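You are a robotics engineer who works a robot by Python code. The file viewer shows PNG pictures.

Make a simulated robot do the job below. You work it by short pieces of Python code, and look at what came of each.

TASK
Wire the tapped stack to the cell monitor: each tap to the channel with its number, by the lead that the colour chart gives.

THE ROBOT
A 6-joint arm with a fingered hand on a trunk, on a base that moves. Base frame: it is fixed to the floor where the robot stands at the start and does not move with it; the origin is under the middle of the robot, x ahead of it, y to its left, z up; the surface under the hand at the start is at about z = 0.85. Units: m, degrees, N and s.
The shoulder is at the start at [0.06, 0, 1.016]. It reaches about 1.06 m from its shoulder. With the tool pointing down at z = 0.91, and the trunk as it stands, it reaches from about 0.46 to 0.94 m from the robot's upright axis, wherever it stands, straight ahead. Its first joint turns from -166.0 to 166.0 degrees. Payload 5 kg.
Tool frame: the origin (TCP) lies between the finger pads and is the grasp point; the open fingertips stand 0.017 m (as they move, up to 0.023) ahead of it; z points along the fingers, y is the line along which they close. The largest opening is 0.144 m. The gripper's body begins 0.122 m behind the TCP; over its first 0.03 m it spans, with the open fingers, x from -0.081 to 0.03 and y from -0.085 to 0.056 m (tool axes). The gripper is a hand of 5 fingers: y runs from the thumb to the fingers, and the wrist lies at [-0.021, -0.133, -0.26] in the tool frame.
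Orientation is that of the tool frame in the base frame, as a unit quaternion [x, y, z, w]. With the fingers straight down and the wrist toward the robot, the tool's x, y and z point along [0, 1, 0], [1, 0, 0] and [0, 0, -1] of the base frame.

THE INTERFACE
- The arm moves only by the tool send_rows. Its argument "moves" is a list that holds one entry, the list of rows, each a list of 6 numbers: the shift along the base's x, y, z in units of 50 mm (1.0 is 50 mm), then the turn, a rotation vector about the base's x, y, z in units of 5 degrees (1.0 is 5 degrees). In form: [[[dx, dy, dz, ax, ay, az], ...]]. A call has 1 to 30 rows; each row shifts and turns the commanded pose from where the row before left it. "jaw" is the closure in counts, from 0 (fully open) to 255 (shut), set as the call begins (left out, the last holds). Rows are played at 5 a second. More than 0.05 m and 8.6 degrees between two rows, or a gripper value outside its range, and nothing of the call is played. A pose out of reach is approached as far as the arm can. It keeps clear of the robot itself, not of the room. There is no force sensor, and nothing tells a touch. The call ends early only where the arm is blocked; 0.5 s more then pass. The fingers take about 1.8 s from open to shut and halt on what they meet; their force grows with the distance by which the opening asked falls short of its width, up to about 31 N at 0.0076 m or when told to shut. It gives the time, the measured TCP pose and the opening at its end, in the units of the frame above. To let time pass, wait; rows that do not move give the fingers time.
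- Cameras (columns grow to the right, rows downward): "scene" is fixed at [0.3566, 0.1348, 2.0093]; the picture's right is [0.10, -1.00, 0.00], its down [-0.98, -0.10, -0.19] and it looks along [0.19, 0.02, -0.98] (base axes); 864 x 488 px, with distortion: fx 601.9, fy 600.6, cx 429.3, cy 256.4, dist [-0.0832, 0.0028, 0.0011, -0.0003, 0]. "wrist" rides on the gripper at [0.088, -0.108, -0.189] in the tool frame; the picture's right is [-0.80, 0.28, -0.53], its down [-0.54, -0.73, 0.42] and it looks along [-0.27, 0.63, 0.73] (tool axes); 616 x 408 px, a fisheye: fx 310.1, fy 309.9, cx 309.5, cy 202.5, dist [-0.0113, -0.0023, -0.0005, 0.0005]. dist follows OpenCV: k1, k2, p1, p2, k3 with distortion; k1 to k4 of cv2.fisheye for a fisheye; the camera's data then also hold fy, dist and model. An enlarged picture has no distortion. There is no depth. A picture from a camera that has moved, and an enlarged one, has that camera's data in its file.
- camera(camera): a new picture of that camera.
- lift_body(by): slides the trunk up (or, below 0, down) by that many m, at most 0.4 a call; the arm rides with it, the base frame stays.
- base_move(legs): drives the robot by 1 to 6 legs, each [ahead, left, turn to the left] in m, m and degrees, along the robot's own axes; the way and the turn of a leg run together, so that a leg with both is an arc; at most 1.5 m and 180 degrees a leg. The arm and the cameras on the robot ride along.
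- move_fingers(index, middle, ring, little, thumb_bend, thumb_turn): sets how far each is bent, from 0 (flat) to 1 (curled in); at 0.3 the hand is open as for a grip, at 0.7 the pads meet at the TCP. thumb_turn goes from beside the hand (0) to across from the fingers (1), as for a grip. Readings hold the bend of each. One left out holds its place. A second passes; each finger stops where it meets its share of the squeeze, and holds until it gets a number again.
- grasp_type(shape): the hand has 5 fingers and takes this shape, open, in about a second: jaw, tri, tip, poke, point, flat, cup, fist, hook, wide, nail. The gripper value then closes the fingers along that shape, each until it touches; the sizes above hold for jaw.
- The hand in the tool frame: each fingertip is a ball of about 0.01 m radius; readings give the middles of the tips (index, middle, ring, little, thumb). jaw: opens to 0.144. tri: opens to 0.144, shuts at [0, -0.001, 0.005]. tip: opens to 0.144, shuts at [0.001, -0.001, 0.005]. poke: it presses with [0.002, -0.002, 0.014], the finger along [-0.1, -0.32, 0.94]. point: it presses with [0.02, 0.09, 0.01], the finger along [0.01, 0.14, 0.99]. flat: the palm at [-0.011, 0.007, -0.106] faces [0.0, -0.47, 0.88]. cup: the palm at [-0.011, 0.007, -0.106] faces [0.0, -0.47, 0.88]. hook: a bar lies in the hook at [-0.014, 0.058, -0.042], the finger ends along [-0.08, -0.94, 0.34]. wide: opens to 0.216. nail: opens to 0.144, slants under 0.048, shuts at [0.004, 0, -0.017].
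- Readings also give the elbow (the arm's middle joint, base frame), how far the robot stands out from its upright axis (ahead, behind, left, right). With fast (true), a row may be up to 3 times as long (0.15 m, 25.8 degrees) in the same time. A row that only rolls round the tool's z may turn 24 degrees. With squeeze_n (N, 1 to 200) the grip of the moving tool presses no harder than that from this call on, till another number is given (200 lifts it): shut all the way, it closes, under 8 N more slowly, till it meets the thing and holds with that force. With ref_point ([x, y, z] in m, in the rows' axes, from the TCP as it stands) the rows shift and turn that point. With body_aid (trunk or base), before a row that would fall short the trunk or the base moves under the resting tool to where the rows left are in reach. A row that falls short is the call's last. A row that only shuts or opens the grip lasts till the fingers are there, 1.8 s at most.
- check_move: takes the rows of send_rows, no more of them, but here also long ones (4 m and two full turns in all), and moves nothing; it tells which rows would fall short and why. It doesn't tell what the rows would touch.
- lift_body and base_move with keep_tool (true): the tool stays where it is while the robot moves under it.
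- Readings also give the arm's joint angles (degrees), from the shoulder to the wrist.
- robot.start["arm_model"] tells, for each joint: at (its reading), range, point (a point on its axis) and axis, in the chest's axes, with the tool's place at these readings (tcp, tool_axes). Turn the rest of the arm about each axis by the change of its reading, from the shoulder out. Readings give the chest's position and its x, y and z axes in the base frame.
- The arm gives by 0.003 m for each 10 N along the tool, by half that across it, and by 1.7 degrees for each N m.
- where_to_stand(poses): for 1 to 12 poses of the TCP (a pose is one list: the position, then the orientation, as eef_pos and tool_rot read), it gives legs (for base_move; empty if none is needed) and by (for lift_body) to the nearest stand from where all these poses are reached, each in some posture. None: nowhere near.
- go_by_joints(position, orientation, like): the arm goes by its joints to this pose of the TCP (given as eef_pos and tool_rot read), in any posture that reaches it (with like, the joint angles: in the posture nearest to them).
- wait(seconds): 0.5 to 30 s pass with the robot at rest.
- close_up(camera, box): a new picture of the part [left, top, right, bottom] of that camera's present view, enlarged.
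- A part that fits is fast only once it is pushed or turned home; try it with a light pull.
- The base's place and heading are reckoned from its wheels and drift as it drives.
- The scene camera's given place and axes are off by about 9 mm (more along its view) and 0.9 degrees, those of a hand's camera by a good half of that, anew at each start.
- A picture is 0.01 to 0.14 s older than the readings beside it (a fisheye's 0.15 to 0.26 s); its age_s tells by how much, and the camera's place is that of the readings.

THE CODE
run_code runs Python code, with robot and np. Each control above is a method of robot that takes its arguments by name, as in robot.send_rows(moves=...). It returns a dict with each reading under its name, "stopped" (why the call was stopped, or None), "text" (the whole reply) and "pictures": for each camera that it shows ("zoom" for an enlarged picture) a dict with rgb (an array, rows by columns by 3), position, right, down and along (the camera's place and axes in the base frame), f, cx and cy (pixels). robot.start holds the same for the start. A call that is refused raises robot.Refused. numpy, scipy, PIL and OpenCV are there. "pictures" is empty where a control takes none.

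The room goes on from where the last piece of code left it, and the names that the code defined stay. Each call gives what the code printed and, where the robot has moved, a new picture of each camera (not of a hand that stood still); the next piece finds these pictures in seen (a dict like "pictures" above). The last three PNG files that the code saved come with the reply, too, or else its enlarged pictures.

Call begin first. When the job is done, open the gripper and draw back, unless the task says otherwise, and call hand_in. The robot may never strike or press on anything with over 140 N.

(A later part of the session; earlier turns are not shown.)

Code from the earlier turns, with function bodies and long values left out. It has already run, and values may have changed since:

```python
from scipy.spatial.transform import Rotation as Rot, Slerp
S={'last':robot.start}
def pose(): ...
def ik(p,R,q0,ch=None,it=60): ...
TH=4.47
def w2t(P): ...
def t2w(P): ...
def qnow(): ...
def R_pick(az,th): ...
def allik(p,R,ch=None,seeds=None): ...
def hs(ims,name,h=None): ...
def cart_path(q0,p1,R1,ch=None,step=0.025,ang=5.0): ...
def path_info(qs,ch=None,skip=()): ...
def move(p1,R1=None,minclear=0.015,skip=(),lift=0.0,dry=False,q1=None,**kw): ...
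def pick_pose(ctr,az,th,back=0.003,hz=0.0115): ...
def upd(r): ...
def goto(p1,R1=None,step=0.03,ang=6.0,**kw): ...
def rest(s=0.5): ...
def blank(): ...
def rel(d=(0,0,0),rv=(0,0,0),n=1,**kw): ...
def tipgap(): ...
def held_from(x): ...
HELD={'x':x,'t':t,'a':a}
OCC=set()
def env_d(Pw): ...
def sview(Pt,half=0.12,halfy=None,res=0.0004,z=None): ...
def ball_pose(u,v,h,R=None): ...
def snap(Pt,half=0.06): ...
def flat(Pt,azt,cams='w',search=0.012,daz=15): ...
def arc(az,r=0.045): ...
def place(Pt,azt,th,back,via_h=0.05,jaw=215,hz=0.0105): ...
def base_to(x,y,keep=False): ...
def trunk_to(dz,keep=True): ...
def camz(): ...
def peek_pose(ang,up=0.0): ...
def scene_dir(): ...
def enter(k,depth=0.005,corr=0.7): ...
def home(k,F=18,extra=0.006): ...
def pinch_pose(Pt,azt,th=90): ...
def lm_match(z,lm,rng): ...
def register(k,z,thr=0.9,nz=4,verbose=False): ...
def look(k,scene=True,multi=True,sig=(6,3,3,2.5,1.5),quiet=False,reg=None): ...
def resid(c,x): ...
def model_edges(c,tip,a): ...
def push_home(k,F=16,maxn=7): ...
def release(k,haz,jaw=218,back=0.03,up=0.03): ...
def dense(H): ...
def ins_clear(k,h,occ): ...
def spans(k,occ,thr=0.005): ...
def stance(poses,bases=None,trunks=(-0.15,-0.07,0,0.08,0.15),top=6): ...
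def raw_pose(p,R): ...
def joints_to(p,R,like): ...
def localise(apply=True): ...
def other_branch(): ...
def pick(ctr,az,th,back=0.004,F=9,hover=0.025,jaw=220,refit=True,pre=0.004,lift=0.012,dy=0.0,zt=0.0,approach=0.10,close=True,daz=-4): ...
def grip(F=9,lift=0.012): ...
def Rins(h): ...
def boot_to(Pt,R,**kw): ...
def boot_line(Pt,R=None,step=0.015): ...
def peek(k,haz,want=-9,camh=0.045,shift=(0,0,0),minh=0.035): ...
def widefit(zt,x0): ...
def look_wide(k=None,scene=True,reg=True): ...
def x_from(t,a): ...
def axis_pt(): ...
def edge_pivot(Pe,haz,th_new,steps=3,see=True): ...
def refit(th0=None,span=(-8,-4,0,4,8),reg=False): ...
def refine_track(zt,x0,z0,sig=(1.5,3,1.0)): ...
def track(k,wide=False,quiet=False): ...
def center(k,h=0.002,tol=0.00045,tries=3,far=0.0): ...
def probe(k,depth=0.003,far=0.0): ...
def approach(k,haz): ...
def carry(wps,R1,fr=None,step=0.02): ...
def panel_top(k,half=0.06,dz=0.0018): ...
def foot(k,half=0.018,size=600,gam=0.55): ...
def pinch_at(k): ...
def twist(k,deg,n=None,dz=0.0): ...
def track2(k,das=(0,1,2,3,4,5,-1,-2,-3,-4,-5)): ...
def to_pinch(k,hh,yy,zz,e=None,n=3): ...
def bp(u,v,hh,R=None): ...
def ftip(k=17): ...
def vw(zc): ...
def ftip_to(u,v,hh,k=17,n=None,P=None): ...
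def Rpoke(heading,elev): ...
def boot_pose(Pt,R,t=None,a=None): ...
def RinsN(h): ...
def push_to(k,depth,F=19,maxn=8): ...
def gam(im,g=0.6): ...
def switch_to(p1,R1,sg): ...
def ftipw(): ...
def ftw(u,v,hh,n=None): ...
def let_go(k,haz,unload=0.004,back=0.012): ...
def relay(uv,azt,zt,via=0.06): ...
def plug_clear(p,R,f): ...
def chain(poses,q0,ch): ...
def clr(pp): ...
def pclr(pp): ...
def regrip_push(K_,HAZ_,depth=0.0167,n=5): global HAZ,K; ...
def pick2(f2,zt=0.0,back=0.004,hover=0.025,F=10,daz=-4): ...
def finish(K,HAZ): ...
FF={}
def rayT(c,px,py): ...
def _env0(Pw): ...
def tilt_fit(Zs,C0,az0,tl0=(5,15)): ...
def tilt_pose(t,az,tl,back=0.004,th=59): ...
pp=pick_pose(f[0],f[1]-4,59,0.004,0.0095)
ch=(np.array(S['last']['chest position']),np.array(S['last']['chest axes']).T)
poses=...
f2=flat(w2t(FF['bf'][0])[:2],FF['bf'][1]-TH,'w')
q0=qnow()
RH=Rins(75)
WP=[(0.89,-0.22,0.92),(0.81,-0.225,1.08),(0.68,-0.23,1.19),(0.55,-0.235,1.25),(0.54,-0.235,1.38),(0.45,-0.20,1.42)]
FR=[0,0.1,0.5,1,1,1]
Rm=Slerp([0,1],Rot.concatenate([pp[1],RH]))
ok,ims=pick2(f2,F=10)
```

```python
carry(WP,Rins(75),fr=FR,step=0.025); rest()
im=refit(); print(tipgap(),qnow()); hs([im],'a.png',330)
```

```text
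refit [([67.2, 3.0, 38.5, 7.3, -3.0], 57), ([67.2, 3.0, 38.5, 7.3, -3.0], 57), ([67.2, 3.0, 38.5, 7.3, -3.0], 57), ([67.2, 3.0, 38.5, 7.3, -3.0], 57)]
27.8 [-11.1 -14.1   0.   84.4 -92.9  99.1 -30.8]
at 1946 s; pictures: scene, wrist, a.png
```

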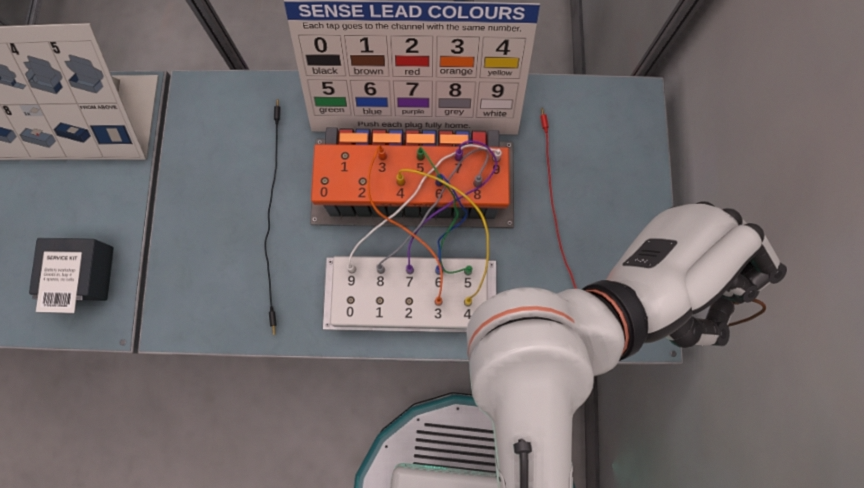

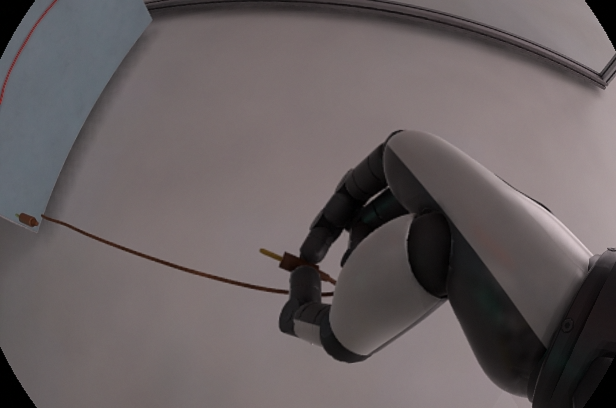

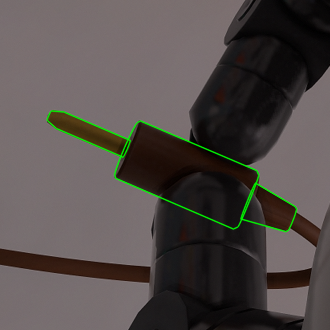

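```python
rel([-0.01,0,0.04],n=3); rest()
base_to(0,0.50); rest()
ch=(np.array(S['last']['chest position']),np.array(S['last']['chest axes']).T)
RL=R_pick(10+TH-4,70)
WP2=[(0.47,0.45,1.42),(0.46,0.60,1.32)]; FR2=[0.4,1]
Rm=Slerp([0,1],Rot.concatenate([pose()[1],RL]))
ps=[boot_pose(P,Rm(f_),HELD['t'],HELD['a']) for P,f_ in zip(WP2,FR2)]+[boot_pose(P,RL,HELD['t'],HELD['a']) for P in [(0.46,0.60,1.26),(0.55,0.60,1.20),(0.70,0.60,1.11),(0.80,0.595,0.98),(0.825,0.595,0.88)]]
chain(ps,qnow(),ch); print(tipgap()); blank()
```

```text
base [-0.003  0.501  1.017]
   {'n': 8, 'clear': (0.4701, 'back', 4), 'margin': 22.4, 'q6': 108.3, 'end': [-30, -4, 65, -117, 142, -18]}
   {'n': 12, 'clear': (0.4026, 'kit', 11), 'margin': 13.1, 'q6': 144.0, 'end': [-45, -11, 81, -102, 145, 58]}
   {'n': 3, 'clear': (0.3469, 'kit', 11), 'margin': 23.8, 'q6': 132.5, 'end': [-45, -14, 93, -91, 133, 73]}
   {'n': 5, 'clear': (0.2918, 'kit', 11), 'margin': 36.0, 'q6': 113.6, 'end': [-37, -5, 93, -79, 114, 84]}
   {'n': 7, 'clear': (0.1936, 'sign2', 2), 'margin': 53.7, 'q6': 96.9, 'end': [-28, 17, 80, -71, 97, 91]}
   {'n': 7, 'clear': (0.0663, 'sign2', 7), 'margin': 67.5, 'q6': 84.4, 'end': [-24, 35, 71, -68, 84, 100]}
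   {'n': 5, 'clear': (0.0311, 'sign2', 7), 'margin': 63.0, 'q6': 76.2, 'end': [-24, 45, 70, -67, 76, 109]}
27.8
at 1954 s; pictures: scene, wrist, z.png
```

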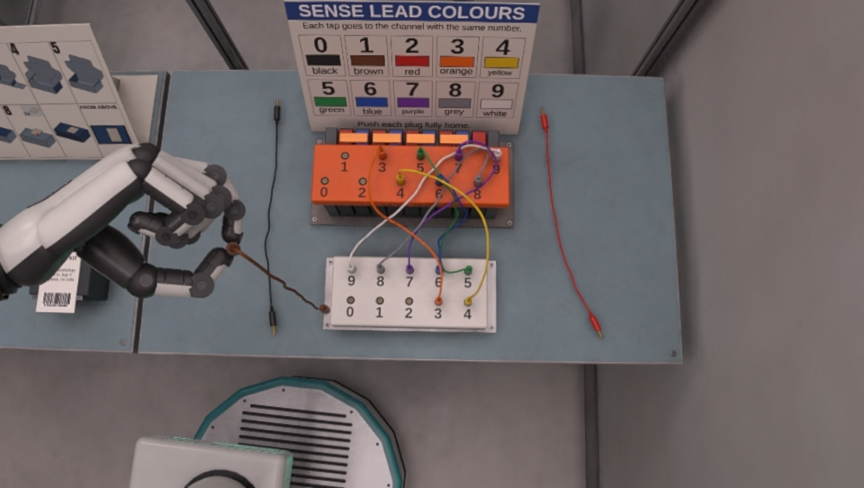

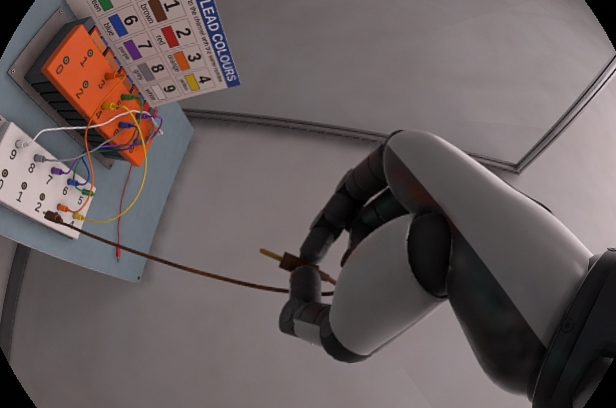

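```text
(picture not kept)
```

```python
WP2=[(0.48,0.45,1.42),(0.485,0.60,1.31)]
carry(WP2,RL,fr=FR2,step=0.025); rest(); robot.wait(seconds=1.0)
im=refit(); print(tipgap(),qnow()); hs([im],'a.png',330)
```

```text
refit [([71.8, 3.7, 37.9, 8.5, -2.8], 56), ([68.7, 5.3, 38.5, 8.1, -3.0], 57), ([75.6, 1.8, 37.2, 8.4, -2.8], 53), ([75.6, 1.8, 37.2, 8.4, -2.8], 53)]
27.5 [-42.2  -8.6   0.   80.8 -96.4 138.6  61.4]
at 1965 s; pictures: scene, wrist, a.png
```

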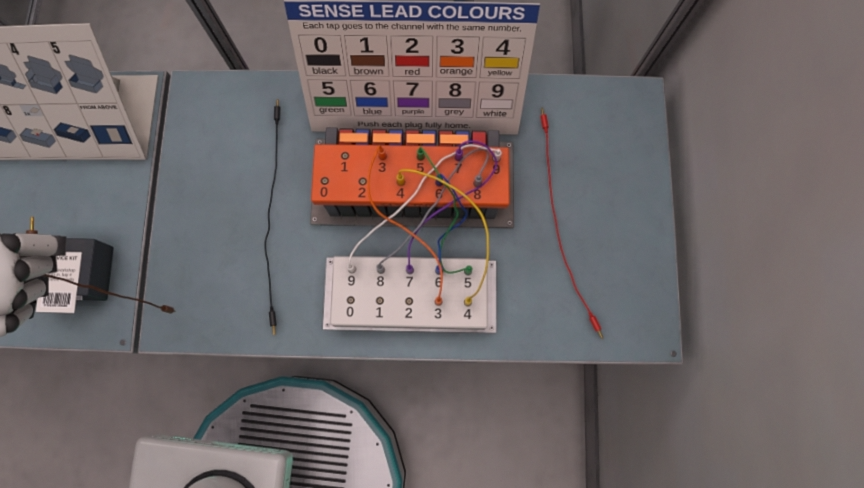

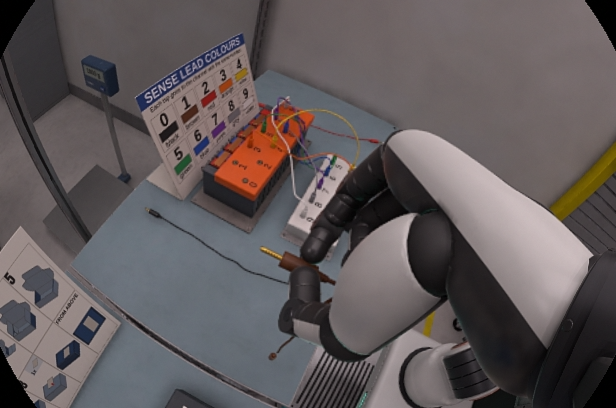

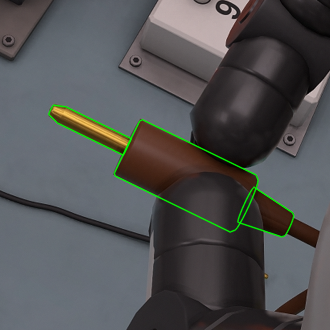

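```python
im=sview((0.48,0.60),half=0.08,res=0.0004,z=0.91)
WP3=[(0.485,0.60,1.272),(0.51,0.60,1.245),(0.57,0.60,1.20),(0.70,0.60,1.12),(0.80,0.595,0.99),(0.835,0.595,0.885)]
carry(WP3,RL,step=0.02); rest()
im2=refit(); hs([im,im2,sview((0.66,0.56),half=0.14,halfy=0.28,res=0.001)],'a.png',500)
```

```text
refit [([55.2, 0.5, 40.0, 8.7, -2.5], 62), ([55.2, 0.5, 40.0, 8.7, -2.5], 62), ([57.5, -0.7, 39.6, 8.6, -2.6], 59), ([60.5, -2.2, 38.3, 9.2, -2.3], 49)]
at 1978 s; pictures: scene, wrist, a.png
```

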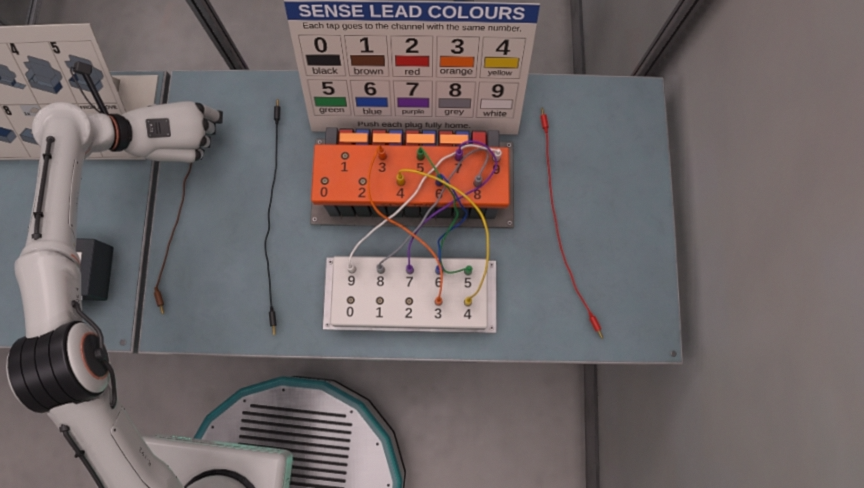

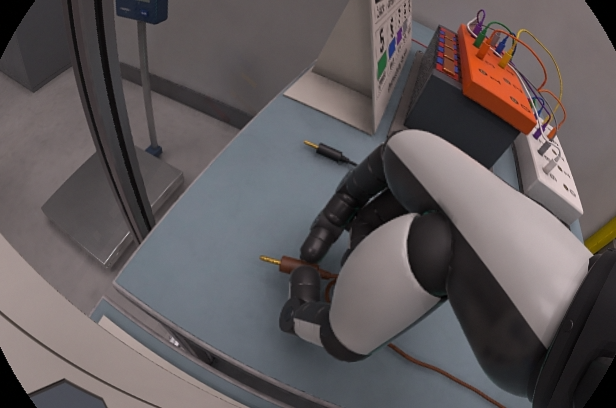

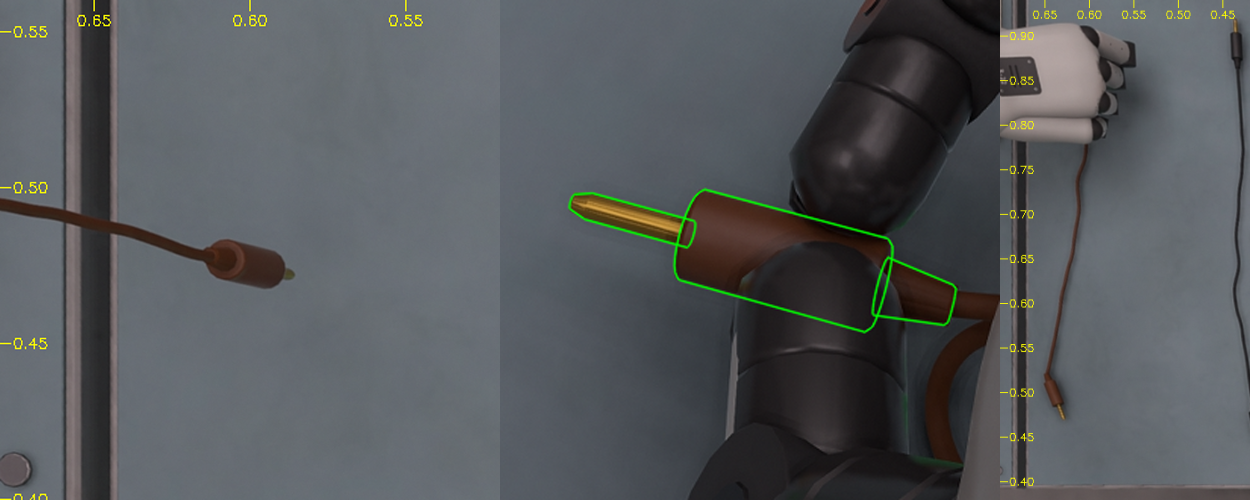

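```python
RL2=R_pick(5+TH-4,62)
for P in [(0.86,0.56,0.91),(0.895,0.545,0.91)]:
    b=boot_pose(P,RL2,HELD['t'],HELD['a']); print(clr(b))
carry([(0.86,0.56,0.91),(0.895,0.545,0.91)],RL2,step=0.015); rest()
im2=refit(); hs([im2,sview((0.68,0.56),half=0.14,halfy=0.28,res=0.001)],'a.png',500)
```

```text
{'sign2': 0.0455}
{'sign2': 0.0158}
refit [([56.3, 1.0, 39.7, 8.3, -2.8], 61), ([56.3, 1.0, 39.7, 8.3, -2.8], 61), ([56.3, 1.0, 39.7, 8.2, -2.8], 61), ([49.9, 4.2, 40.5, 7.8, -3.1], 50)]
at 1981 s; pictures: scene, wrist, a.png
```

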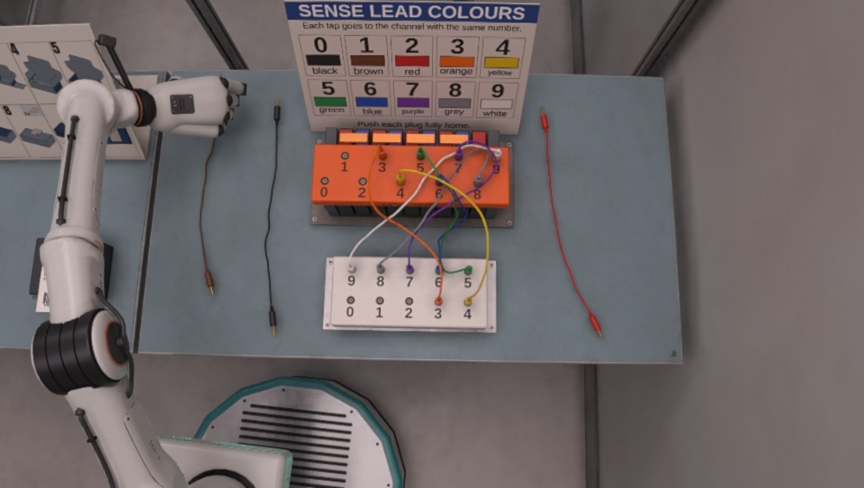

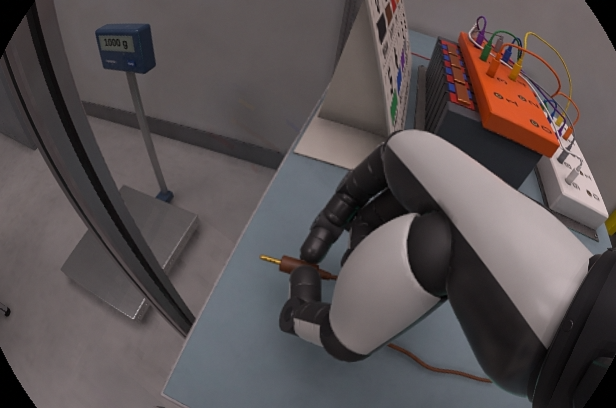

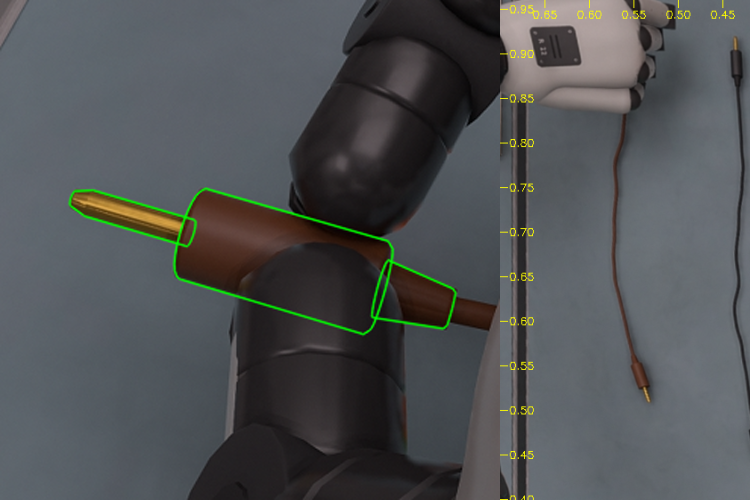

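```python
o1=set(OCC)|{1,11}
print('1 now',spans(1,OCC),spans(11,OCC))
print('2 after 1',spans(2,o1),spans(12,o1))
o2=set(OCC)|{2,12}
print('1 after 2',spans(1,o2),spans(11,o2))
o3=o1|o2
print('0 last',spans(0,o3),spans(10,o3))
o4=set(OCC)|{1,11,0,10}
print('2 last',spans(2,o4),spans(12,o4))
for P,az in [((0.89,0.62),30),((0.88,0.61),20),((0.87,0.60),12)]:
    print(P,az,clr(pick_pose(t2w([P[0],P[1],0]),az+TH-4,59,0.004,0.0095)))
```

```text
1 now [(120, 225, 45)] [(70, 185, 60), (260, 260, 7)]
2 after 1 [(120, 130, 10)] [(70, 75, 9), (135, 185, 24)]
1 after 2 [(120, 175, 26)] [(70, 120, 41), (185, 185, 5)]
0 last [(105, 175, 32)] [(70, 185, 46)]
2 last [] [(180, 185, 7)]
(0.89, 0.62) 30 {'sign2': 0.0216, 'kit': 0.0798}
(0.88, 0.61) 20 {'sign2': 0.0228, 'kit': 0.0728}
(0.87, 0.6) 12 {'sign2': 0.0269, 'kit': 0.0719}
at 1981 s; pictures: none, as the robot has not moved
```

```python
p1,R1=pick_pose(t2w([0.912,0.618,0]),30+TH-4,59,0.004,0.0095); print(clr((p1,R1)),clr((p1+[0,0,0.04],R1)))
print(move(p1+[0,0,0.04],R1,minclear=0.008,dry=True))
move(p1+[0,0,0.04],R1,minclear=0.008,step=0.012) if 0 else goto(p1+[0,0,0.04],R1,step=0.012,ang=3); rest()
hs([sview((0.68,0.56),half=0.14,halfy=0.28,res=0.001)],'a.png',500)
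```

```text
{'sign2': 0.0236, 'kit': 0.0931} {'sign2': 0.0236}
{'n': 5, 'clear': (0.0236, 'sign2', 7), 'margin': 55.9, 'q6': 45.8, 'end': [-20, 41, 77, -67, 46, 116]}
at 1984 s; pictures: scene, wrist, a.png
```

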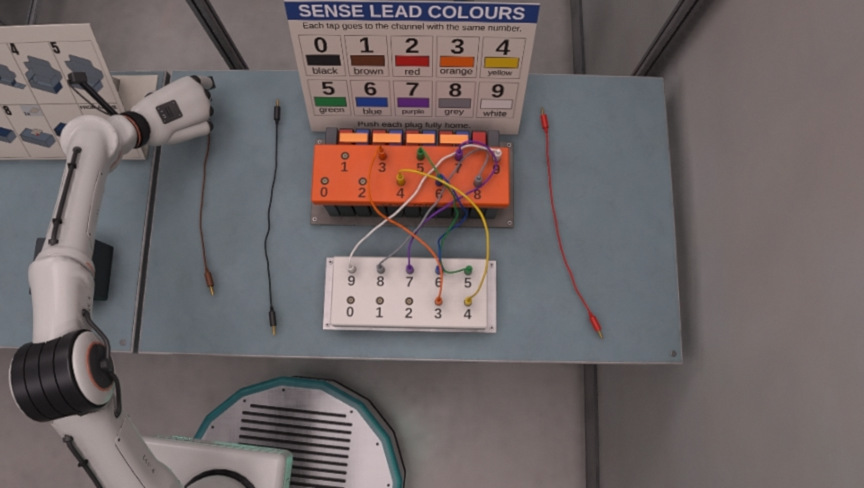

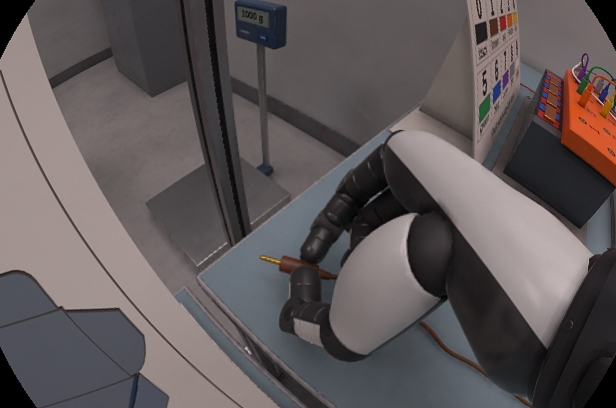

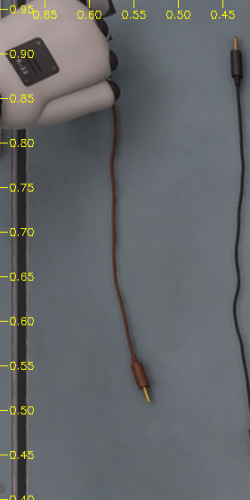

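```python
goto(p1+[0,0,0.014],R1,step=0.01); rest(); pc,Rc,_=camz(); print(np.round((pc-p1)*1000,1))
rel(p1+[0,0,-0.001]-pc,n=4); rest(); rel(jaw=220,squeeze_n=9); rest(); rel([0,0,0.02],n=2); rel([-0.04,-0.03,0.08],n=3); rest()
f=flat((0.912,0.618),30,'w',daz=30); FF['bf']=f; hs([f[3],snap((0.89,0.6),0.07)],'a.png',400)
```

```text
[ 1.2 -0.3 13.3]
flat w [0.9136 0.6194] az_t 0.5 score 8.9
at 1992 s; pictures: scene, wrist, a.png
```

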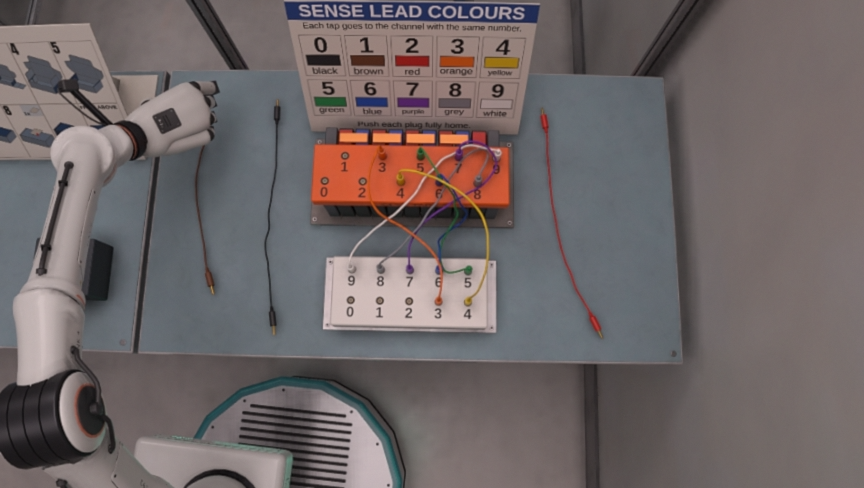

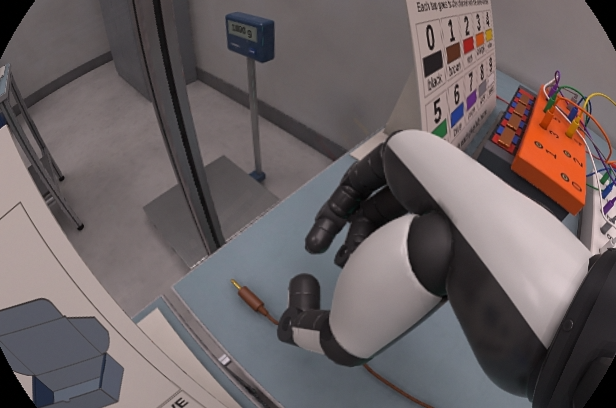

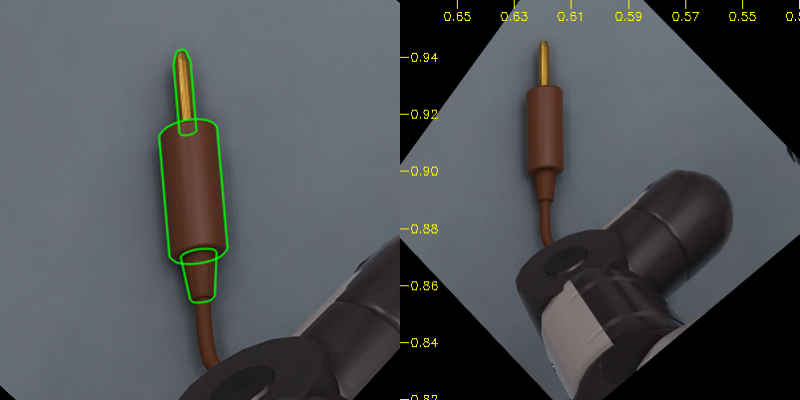

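```python
f=flat((0.467,-0.203),205,'s'); FF['rn']=f
for th,daz in ((59,-4),(59,-12),(72,-4),(72,-12),(85,-4),(85,-10)):
    pp=pick_pose(f[0],f[1]+daz,th,0.004,0.0095); print(th,daz,clr(pp))
    o=stance([pp],bases=[(0,0),(-0.1,0),(0,0.15),(0,0.3)],top=0,trunks=(-0.1,0,0.08,0.15))
    for x in [x for x in o if x[3][0][4]>0][:4]: print('   +',x)
    for x in [x for x in o if x[3][0][4]<0][:2]: print('   -',x)
blank()
```

```text
flat s [ 0.4673 -0.2033] az_t 205.5 score 9.8
59 -4 {'wall': 0.0759}
   + (40, (0, 0), 0.15, [[20, 60, 72, -31, 114, -165]])
   - (70, (0, 0), 0, [[20, 46, 75, -123, -133, 103]])
   - (70, (0, 0), 0.08, [[20, 53, 75, -131, -122, 95]])
59 -12 {'wall': 0.0526}
   + (40, (0, 0), 0.08, [[22, 53, 75, -30, 121, -164]])
   + (40, (0, 0), 0.15, [[22, 61, 72, -26, 114, -161]])
   - (70, (0, 0), 0, [[22, 46, 75, -120, -132, 107]])
   - (70, (0, 0), 0.08, [[22, 53, 75, -127, -121, 99]])
72 -4 {'wall': 0.0582}
   + (40, (0, 0.15), 0, [[34, 51, 62, -47, 137, 164]])
   - (70, (0, 0), -0.1, [[23, 33, 78, -115, -138, 100]])
   - (70, (0, 0), 0, [[23, 39, 83, -127, -120, 85]])
72 -12 {'wall': 0.0414}
   + (40, (0, 0), 0.15, [[25, 52, 83, -14, 99, -165]])
   - (70, (0, 0), -0.1, [[25, 32, 79, -113, -135, 103]])
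   - (70, (0, 0), 0, [[25, 38, 84, -125, -118, 89]])
85 -4 {'wall': 0.041}
   + (40, (0, 0.15), 0, [[38, 45, 69, -33, 126, 162]])
   - (70, (0, 0), -0.1, [[27, 26, 85, -117, -126, 82]])
   - (70, (0, 0), 0, [[27, 33, 91, -127, -109, 69]])
85 -10 {'wall': 0.0319}
   - (70, (0, 0), -0.1, [[28, 26, 86, -116, -123, 84]])
   - (70, (0, 0), 0, [[28, 32, 92, -125, -107, 71]])
at 1992 s; pictures: z.png
```

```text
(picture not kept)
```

```python
pp=pick_pose(f[0],f[1]-10,59,0.004,0.0095); print(clr(pp))
ch0=(np.array([0,0,1.016+0.14]),np.eye(3))
HELD['x']=np.array([58,-4,35.5,7,0.]); HELD['t'],HELD['a']=held_from(HELD['x'])
qs=[q for q in allik(pp[0],pp[1],ch0)]; print([np.round(q) for q in qs])
q1,ok=ik(pp[0],pp[1],np.array([22,60,0,72,-27,114,-162.]),ch0,40); print(np.round(q1),ok)
Rmid=R_pick(120,65)
seq=[((0.50,-0.19,0.90),pp[1]),((0.55,-0.19,1.02),R_pick(180,62)),((0.60,-0.19,1.14),R_pick(130,65)),((0.62,-0.19,1.24),R_pick(90,75)),((0.60,-0.2,1.33),Rins(75)),((0.45,-0.2,1.45),Rins(75))]
chain([boot_pose(P,R,HELD['t'],HELD['a']) for P,R in seq],q1,ch0)
print('approach reversed'); chain([(pp[0]+[0,0,0.04],pp[1]),(pp[0]+[0.03,0.02,0.14],R_pick(180,62)),(np.array([0.58,-0.05,1.2]),R_pick(110,62)),(np.array([0.62,0.0,1.28]),R_pick(30,59))],q1,ch0)
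```

```text
{'wall': 0.0588}
[array([  21.,   59.,    0.,   73.,  -28.,  115., -163.]), array([  21.,   59.,    0.,   73., -132., -115.,   94.])]
[  21.   59.    0.   73.  -28.  115. -163.] True
   {'n': 2, 'clear': (0.0297, 'table', 12), 'margin': 7.6, 'q6': 117.6, 'end': [21, 56, 73, -30, 121, -164]}
   {'n': 6, 'clear': (0.0116, 'wall', 26), 'margin': 8.6, 'q6': 122.9, 'end': [24, 48, 66, -24, 131, -155]}
   {'n': 11, 'clear': (-0.018, 'wall', 26), 'margin': 21.4, 'q6': 100.0, 'end': [31, 28, 81, 12, 100, -103]}
   {'n': 9, 'clear': (-0.0004, 'wall', 26), 'margin': 52.3, 'q6': 63.2, 'end': [25, 6, 95, 16, 63, -51]}
   {'n': 15, 'clear': (0.1207, 'wall', 26), 'margin': 48.0, 'q6': 55.9, 'end': [-9, 4, 99, -94, 81, 7]}
   {'n': 8, 'clear': (0.1921, 'wall', 12), 'margin': 41.3, 'q6': 81.6, 'end': [-12, -20, 106, -93, 92, -13]}
approach reversed
   {'n': 2, 'clear': (0.027, 'table', 12), 'margin': 7.7, 'q6': 116.8, 'end': [21, 55, 74, -30, 119, -164]}
   {'n': 5, 'clear': (0.015, 'wall', 26), 'margin': 9.5, 'q6': 120.4, 'end': [25, 46, 75, -20, 123, -153]}
   {'n': 15, 'clear': (0.0052, 'wall', 26), 'margin': 23.2, 'q6': 83.8, 'end': [27, 9, 98, 23, 84, -77]}
   {'n': 17, 'clear': (0.0886, 'wall', 26), 'margin': 31.1, 'q6': 38.2, 'end': [-6, -14, 112, -47, 53, 79]}
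at 1992 s; pictures: none, as the robot has not moved
```

```python
seq=[((0.495,-0.185,0.90),pp[1]),((0.52,-0.14,1.02),R_pick(195,62)),((0.55,-0.10,1.12),R_pick(170,65)),((0.58,-0.09,1.19),R_pick(130,68)),((0.60,-0.10,1.25),R_pick(90,78)),((0.59,-0.13,1.33),Rins(75)),((0.45,-0.2,1.45),Rins(75))]
chain([boot_pose(P,R,HELD['t'],HELD['a']) for P,R in seq],q1,ch0)
APP=[(np.array([0.60,0.08,1.25]),R_pick(60,59)),(np.array([0.56,0.02,1.2]),R_pick(130,62)),(np.array([0.53,-0.04,1.12]),R_pick(180,62)),(pp[0]+[0.01,0.03,0.14],pp[1]),(pp[0]+[0,0,0.03],pp[1])]
print('approach'); qq,ok=ik(np.array([0.62,0.0,1.28]),R_pick(30,59),np.array([-6,-14,0,112,-47,53,79.]),ch0,40); chain(APP,qq,ch0)
```

```text
{'n': 2, 'clear': (0.0297, 'table', 12), 'margin': 8.4, 'q6': 116.9, 'end': [20, 55, 74, -29, 119, -164]}
   {'n': 6, 'clear': (0.0686, 'wall', 26), 'margin': 8.5, 'q6': 120.6, 'end': [18, 43, 76, -29, 129, -163]}
   {'n': 6, 'clear': (0.0866, 'wall', 26), 'margin': 13.0, 'q6': 122.6, 'end': [20, 31, 80, -10, 123, -137]}
   {'n': 9, 'clear': (0.0822, 'wall', 26), 'margin': 39.5, 'q6': 91.8, 'end': [23, 13, 94, 16, 92, -94]}
   {'n': 9, 'clear': (0.1083, 'wall', 26), 'margin': 43.3, 'q6': 56.5, 'end': [14, -4, 104, 9, 56, -37]}
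   {'n': 15, 'clear': (0.2197, 'wall', 18), 'margin': 44.0, 'q6': 55.3, 'end': [-18, 5, 99, -97, 91, 6]}
   {'n': 8, 'clear': (0.1921, 'wall', 12), 'margin': 41.3, 'q6': 90.7, 'end': [-12, -20, 106, -93, 92, -13]}
approach
   {'n': 7, 'clear': (0.2677, 'wall', 17), 'margin': 29.2, 'q6': 36.6, 'end': [-3, -16, 118, -7, 37, 32]}
   {'n': 15, 'clear': (0.1291, 'wall', 26), 'margin': 29.2, 'q6': 37.1, 'end': [19, 12, 94, 17, 96, -90]}
   {'n': 11, 'clear': (0.1069, 'wall', 26), 'margin': 24.6, 'q6': 99.7, 'end': [16, 34, 73, -21, 136, -147]}
   {'n': 7, 'clear': (0.0826, 'wall', 26), 'margin': 4.0, 'q6': 131.5, 'end': [19, 46, 75, -35, 131, -168]}
   {'n': 5, 'clear': (0.037, 'table', 12), 'margin': 5.1, 'q6': 117.9, 'end': [21, 56, 74, -29, 118, -164]}
at 1992 s; pictures: none, as the robot has not moved
```

```python
move(np.array([0.62,0.50,1.28]),R_pick(30,59)); rest()
base_to(0,0); trunk_to(0.14,keep=True); rest(); print(qnow(),pose()[0],S['last']['chest position'])
pp=pick_pose(f[0],f[1]-12,59,0.004,0.0095)
APP=[(np.array([0.60,0.08,1.25]),R_pick(60,59)),(np.array([0.56,0.02,1.2]),R_pick(130,62)),(np.array([0.53,-0.04,1.12]),R_pick(180,62)),(pp[0]+[0.01,0.03,0.12],R_pick(192,60)),(pp[0]+[0,0,0.03],pp[1])]
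for p,R in APP:
    i=path_info(cart_path(qnow(),p,R)); print(i)
    assert i and i['clear'][0]>0.03 and i['margin']>3
    goto(p,R,step=0.03,ang=6)
rest(); f2=flat(w2t(f[0])[:2],f[1]-TH,'w'); hs([f2[3]],'a.png',300)
```

```text
base [-0.002 -0.009  1.017]
[ -5.7 -13.5   0.  111.2 -46.2  52.1  78.4] [ 0.6222 -0.0077  1.2795] [-0.0029 -0.0072  1.155 ]
{'n': 6, 'clear': (0.2493, 'plug18', 0), 'margin': 29.8, 'q6': 36.6, 'end': [-3, -16, 117, -8, 37, 34]}
{'n': 15, 'clear': (0.1291, 'wall', 26), 'margin': 29.5, 'q6': 36.8, 'end': [19, 12, 93, 17, 95, -89]}
{'n': 10, 'clear': (0.1074, 'wall', 26), 'margin': 25.5, 'q6': 99.8, 'end': [15, 34, 73, -20, 135, -147]}
{'n': 8, 'clear': (0.0578, 'wall', 26), 'margin': 12.4, 'q6': 124.3, 'end': [21, 46, 77, -26, 124, -160]}
{'n': 4, 'clear': (0.0291, 'table', 0), 'margin': 10.1, 'q6': 117.2, 'end': [22, 56, 74, -27, 117, -162]}
Traceback (most recent call last):
  File "code304", line 7, in <module>
    assert i and i['clear'][0]>0.03 and i['margin']>3
           ^^^^^^^^^^^^^^^^^^^^^^^^^^^^^^^^^^^^^^^^^^
AssertionError
at 2012 s; pictures: scene, wrist
```

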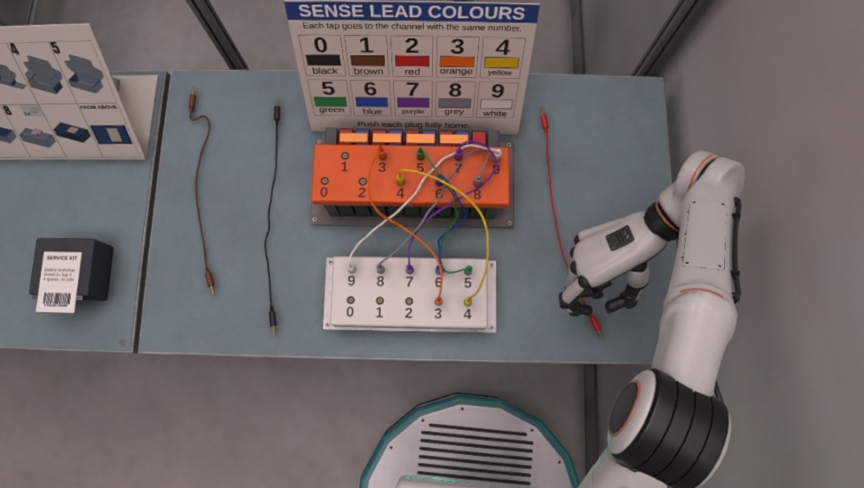

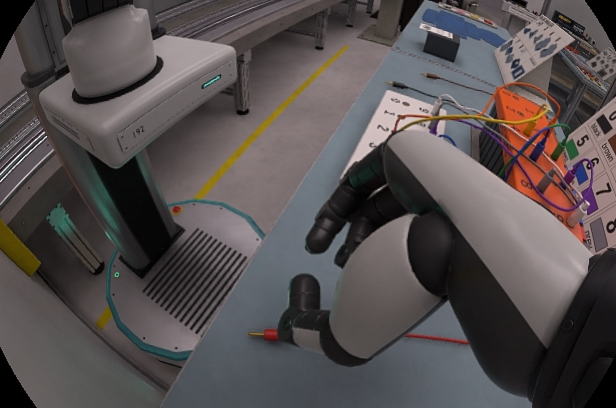

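```python
goto(pp[0]+[0,0,0.03],pp[1],step=0.02); rest(); f2=flat(w2t(f[0])[:2],f[1]-TH,'w'); hs([f2[3]],'a.png',300); print(qnow())
```

```text
flat w [ 0.4681 -0.1989] az_t 205.5 score 8.2
[  21.6   55.2    0.    75.5  -26.9  116.  -161.3]
at 2014 s; pictures: scene, wrist, a.png
```

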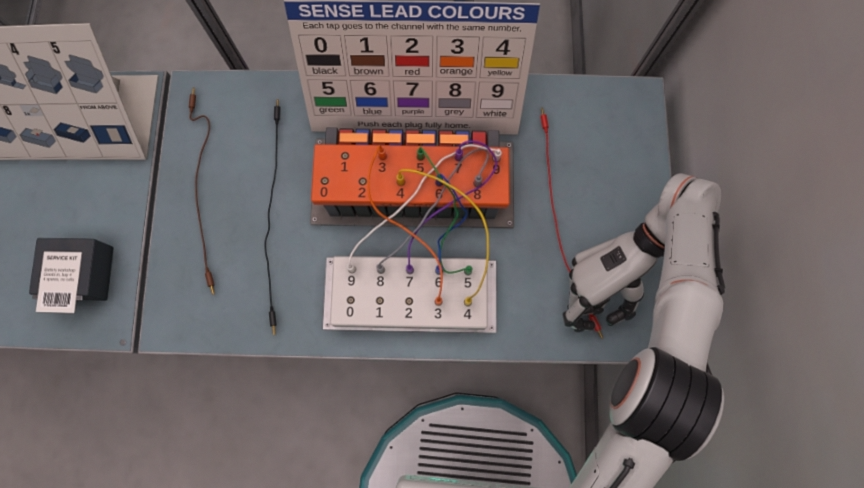

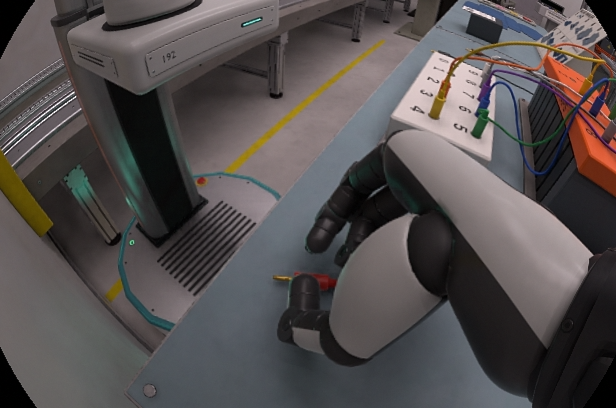

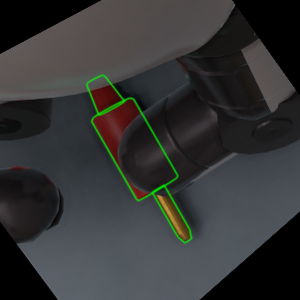

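```python
ok,ims=pick2(f2,F=10,daz=-10); print(ok,HELD['x']); hs(ims,'a.png',330)
```

```text
down [ 4.2 -1.7  1.3]
moved along,across mm [ 1.5 -1.2] daz -1.0 score 11.0
grip gap 35.8 26.5 z [ 1.6 -3.  13.9]
look lm []  d [0. 0. 0.] held [59.7 -3.2 37.6  8.5  1.5] [70.] gap 26.5
True [59.6882 -3.1995 37.5688  8.4727  1.495 ]
at 2021 s; pictures: scene, wrist, a.png
```

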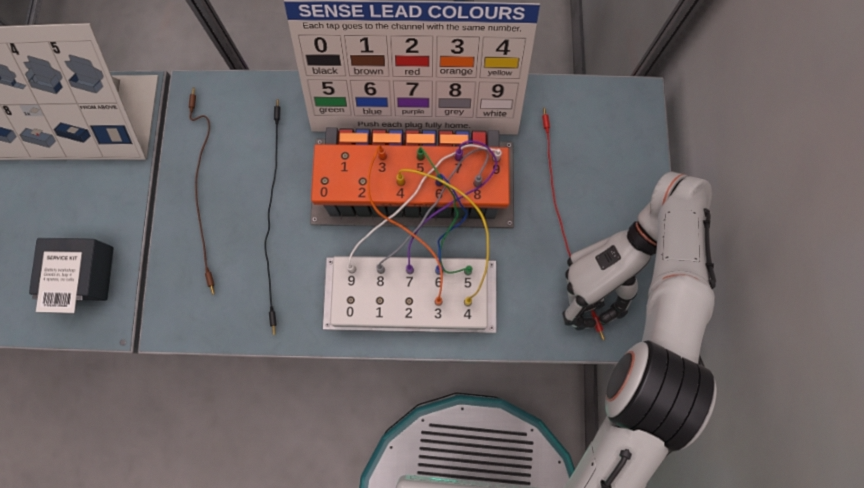

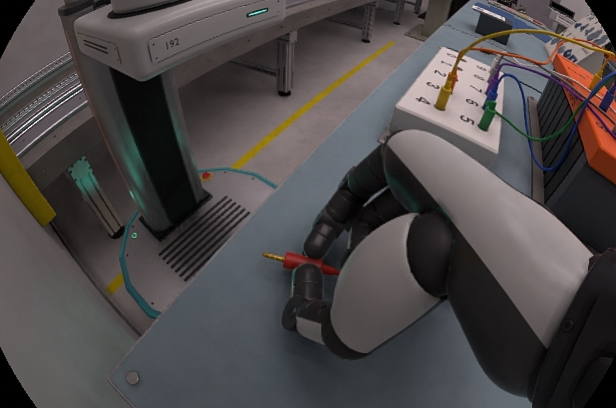

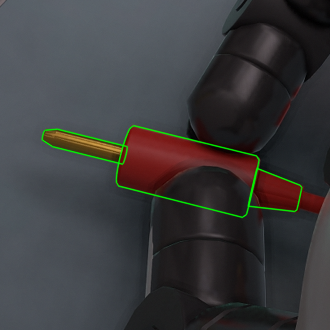

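```python
seq=[((0.495,-0.185,0.905),R_pick(198,59)),((0.53,-0.14,1.02),R_pick(193,62)),((0.57,-0.11,1.12),R_pick(170,65)),((0.61,-0.10,1.19),R_pick(130,68)),((0.63,-0.11,1.25),R_pick(90,78)),((0.61,-0.14,1.34),Rins(75)),((0.45,-0.2,1.46),Rins(75))]
def run_seq(seq,step=0.025,minc=0.02):
    for P,R in seq:
        p,R=boot_pose(P,R,HELD['t'],HELD['a']); i=path_info(cart_path(qnow(),p,R))
        assert i and i['clear'][0]>minc and i['margin']>3,(P,i)
        goto(p,R,step=step,ang=6)
    rest()
run_seq(seq,minc=0.008)
im=refit(); print(tipgap(),qnow()); hs([im],'a.png',330)
```

```text
refit [([69.2, 0.1, 37.1, 9.5, 1.5], 67), ([69.2, 0.1, 37.1, 9.5, 1.5], 67), ([69.0, 0.2, 37.1, 9.3, 1.4], 65), ([68.6, 0.5, 37.1, 8.8, 1.1], 62)]
26.6 [-13.5 -18.3   0.  103.4 -95.6  95.1 -16.1]
at 2038 s; pictures: scene, wrist, a.png
```

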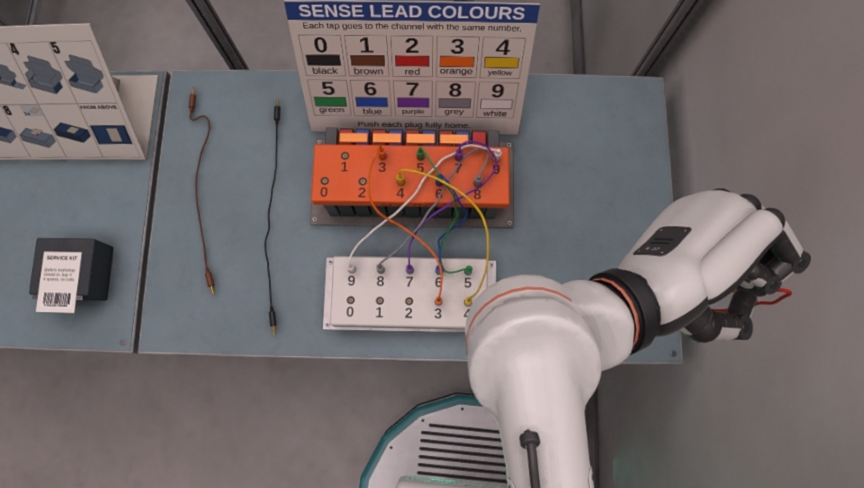

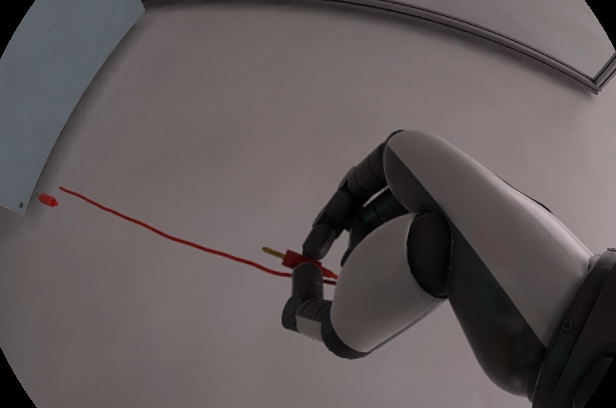

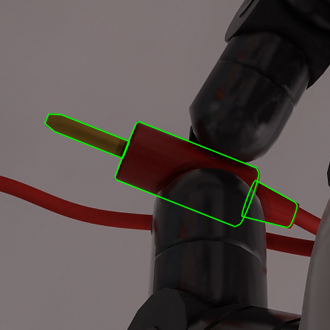

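```python
upd(robot.wait(seconds=3.0)); z=robot.close_up(camera='wrist',box=[0,140,150,240])['pictures']['zoom']['rgb']; hs([gam(z)],'a.png',408)
```

```text
at 2044 s; pictures: scene, wrist, a.png
```

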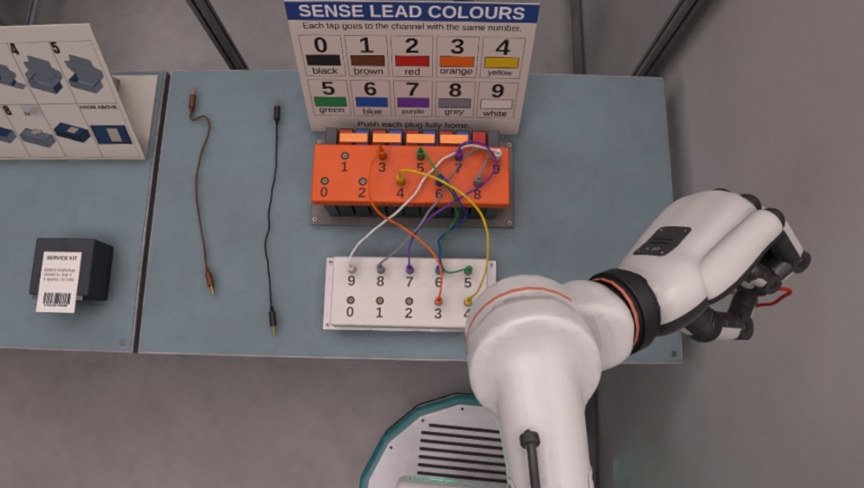

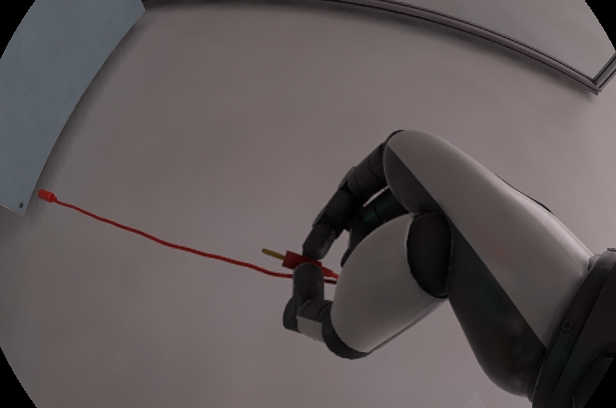

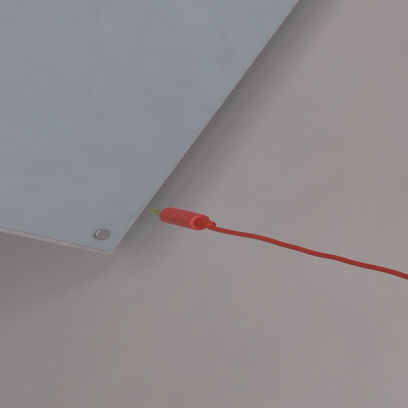

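```python
base_to(0,0.47); rest(); localise()
ch=(np.array(S['last']['chest position']),np.array(S['last']['chest axes']).T)
RL=R_pick(12+TH-4,68); u0,v0=0.435,0.487
Rm=Slerp([0,1],Rot.concatenate([pose()[1],RL]))
seqA=[((0.46,0.42,1.42),Rm(0.4)),((u0+0.012,v0+0.005,1.31),RL)]
seqB=[((u0+du,v0+0.005+dv,z),RL) for du,dv,z in [(0.012,0,1.272),(0.06,0,1.262),(0.12,0.002,1.235),(0.2,0.005,1.19),(0.3,0.01,1.10),(0.38,0.013,0.98),(0.412,0.015,0.895)]]
chain([boot_pose(P,R,HELD['t'],HELD['a']) for P,R in seqA+seqB],qnow(),ch); blank()
```

```text
base [0.002 0.482 1.155]
localise n 4 shift mm [-1.3 -7.5  1.7] deg [-0.01 -0.   -0.45] rms 0.57
   {'n': 8, 'clear': (0.462, 'back', 4), 'margin': 39.6, 'q6': 99.6, 'end': [-31, -15, 97, -101, 124, 11]}
   {'n': 12, 'clear': (0.4283, 'stack', 2), 'margin': 30.0, 'q6': 107.4, 'end': [-35, -29, 117, -76, 107, 85]}
   {'n': 2, 'clear': (0.3964, 'stack', 2), 'margin': 24.4, 'q6': 102.2, 'end': [-35, -29, 123, -74, 102, 91]}
   {'n': 2, 'clear': (0.3663, 'stack', 2), 'margin': 26.1, 'q6': 94.8, 'end': [-30, -22, 119, -71, 95, 94]}
   {'n': 3, 'clear': (0.3225, 'stack', 2), 'margin': 29.4, 'q6': 86.5, 'end': [-27, -12, 115, -69, 87, 98]}
   {'n': 4, 'clear': (0.2681, 'stack', 10), 'margin': 33.9, 'q6': 77.9, 'end': [-23, 1, 107, -67, 78, 103]}
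   {'n': 6, 'clear': (0.1871, 'sign2', 7), 'margin': 41.1, 'q6': 68.8, 'end': [-20, 20, 96, -67, 69, 111]}
   {'n': 6, 'clear': (0.0768, 'sign', 2), 'margin': 52.5, 'q6': 61.9, 'end': [-19, 40, 83, -69, 62, 118]}
   {'n': 4, 'clear': (0.0466, 'sign2', 24), 'margin': 48.8, 'q6': 58.6, 'end': [-18, 53, 75, -71, 59, 123]}
at 2049 s; pictures: scene, wrist, z.png
```

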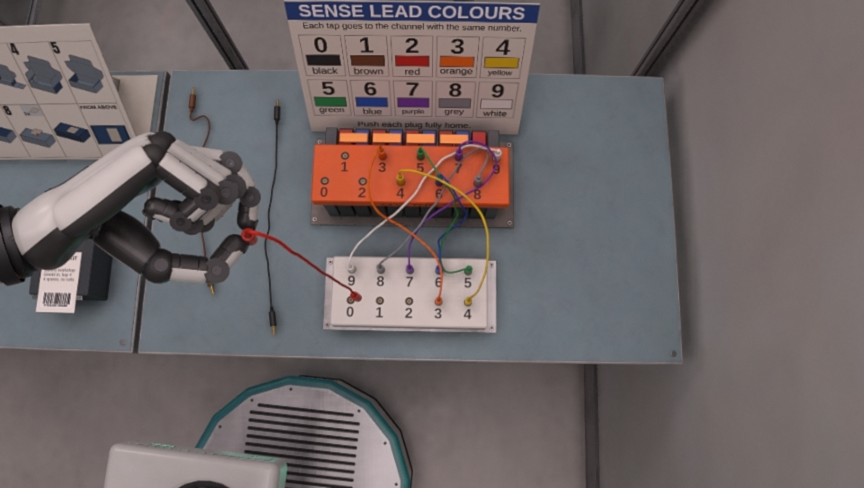

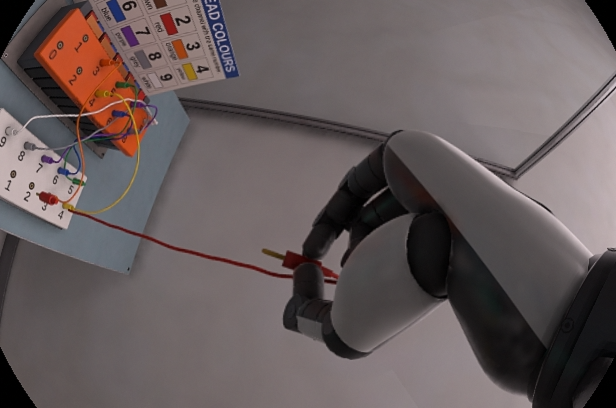

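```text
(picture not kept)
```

```python
run_seq(seqA); upd(robot.wait(seconds=2.0))
hs([sview((0.46,0.49),half=0.09,res=0.0004,z=0.90),refit()],'a.png',450)
```

```text
refit [([68.5, 0.8, 37.3, 9.3, 0.9], 58), ([68.5, 0.8, 37.3, 9.2, 0.9], 58), ([74.6, -2.3, 36.2, 8.6, 0.5], 55), ([77.7, -3.9, 35.7, 7.2, -0.3], 55)]
at 2060 s; pictures: scene, wrist, a.png
```

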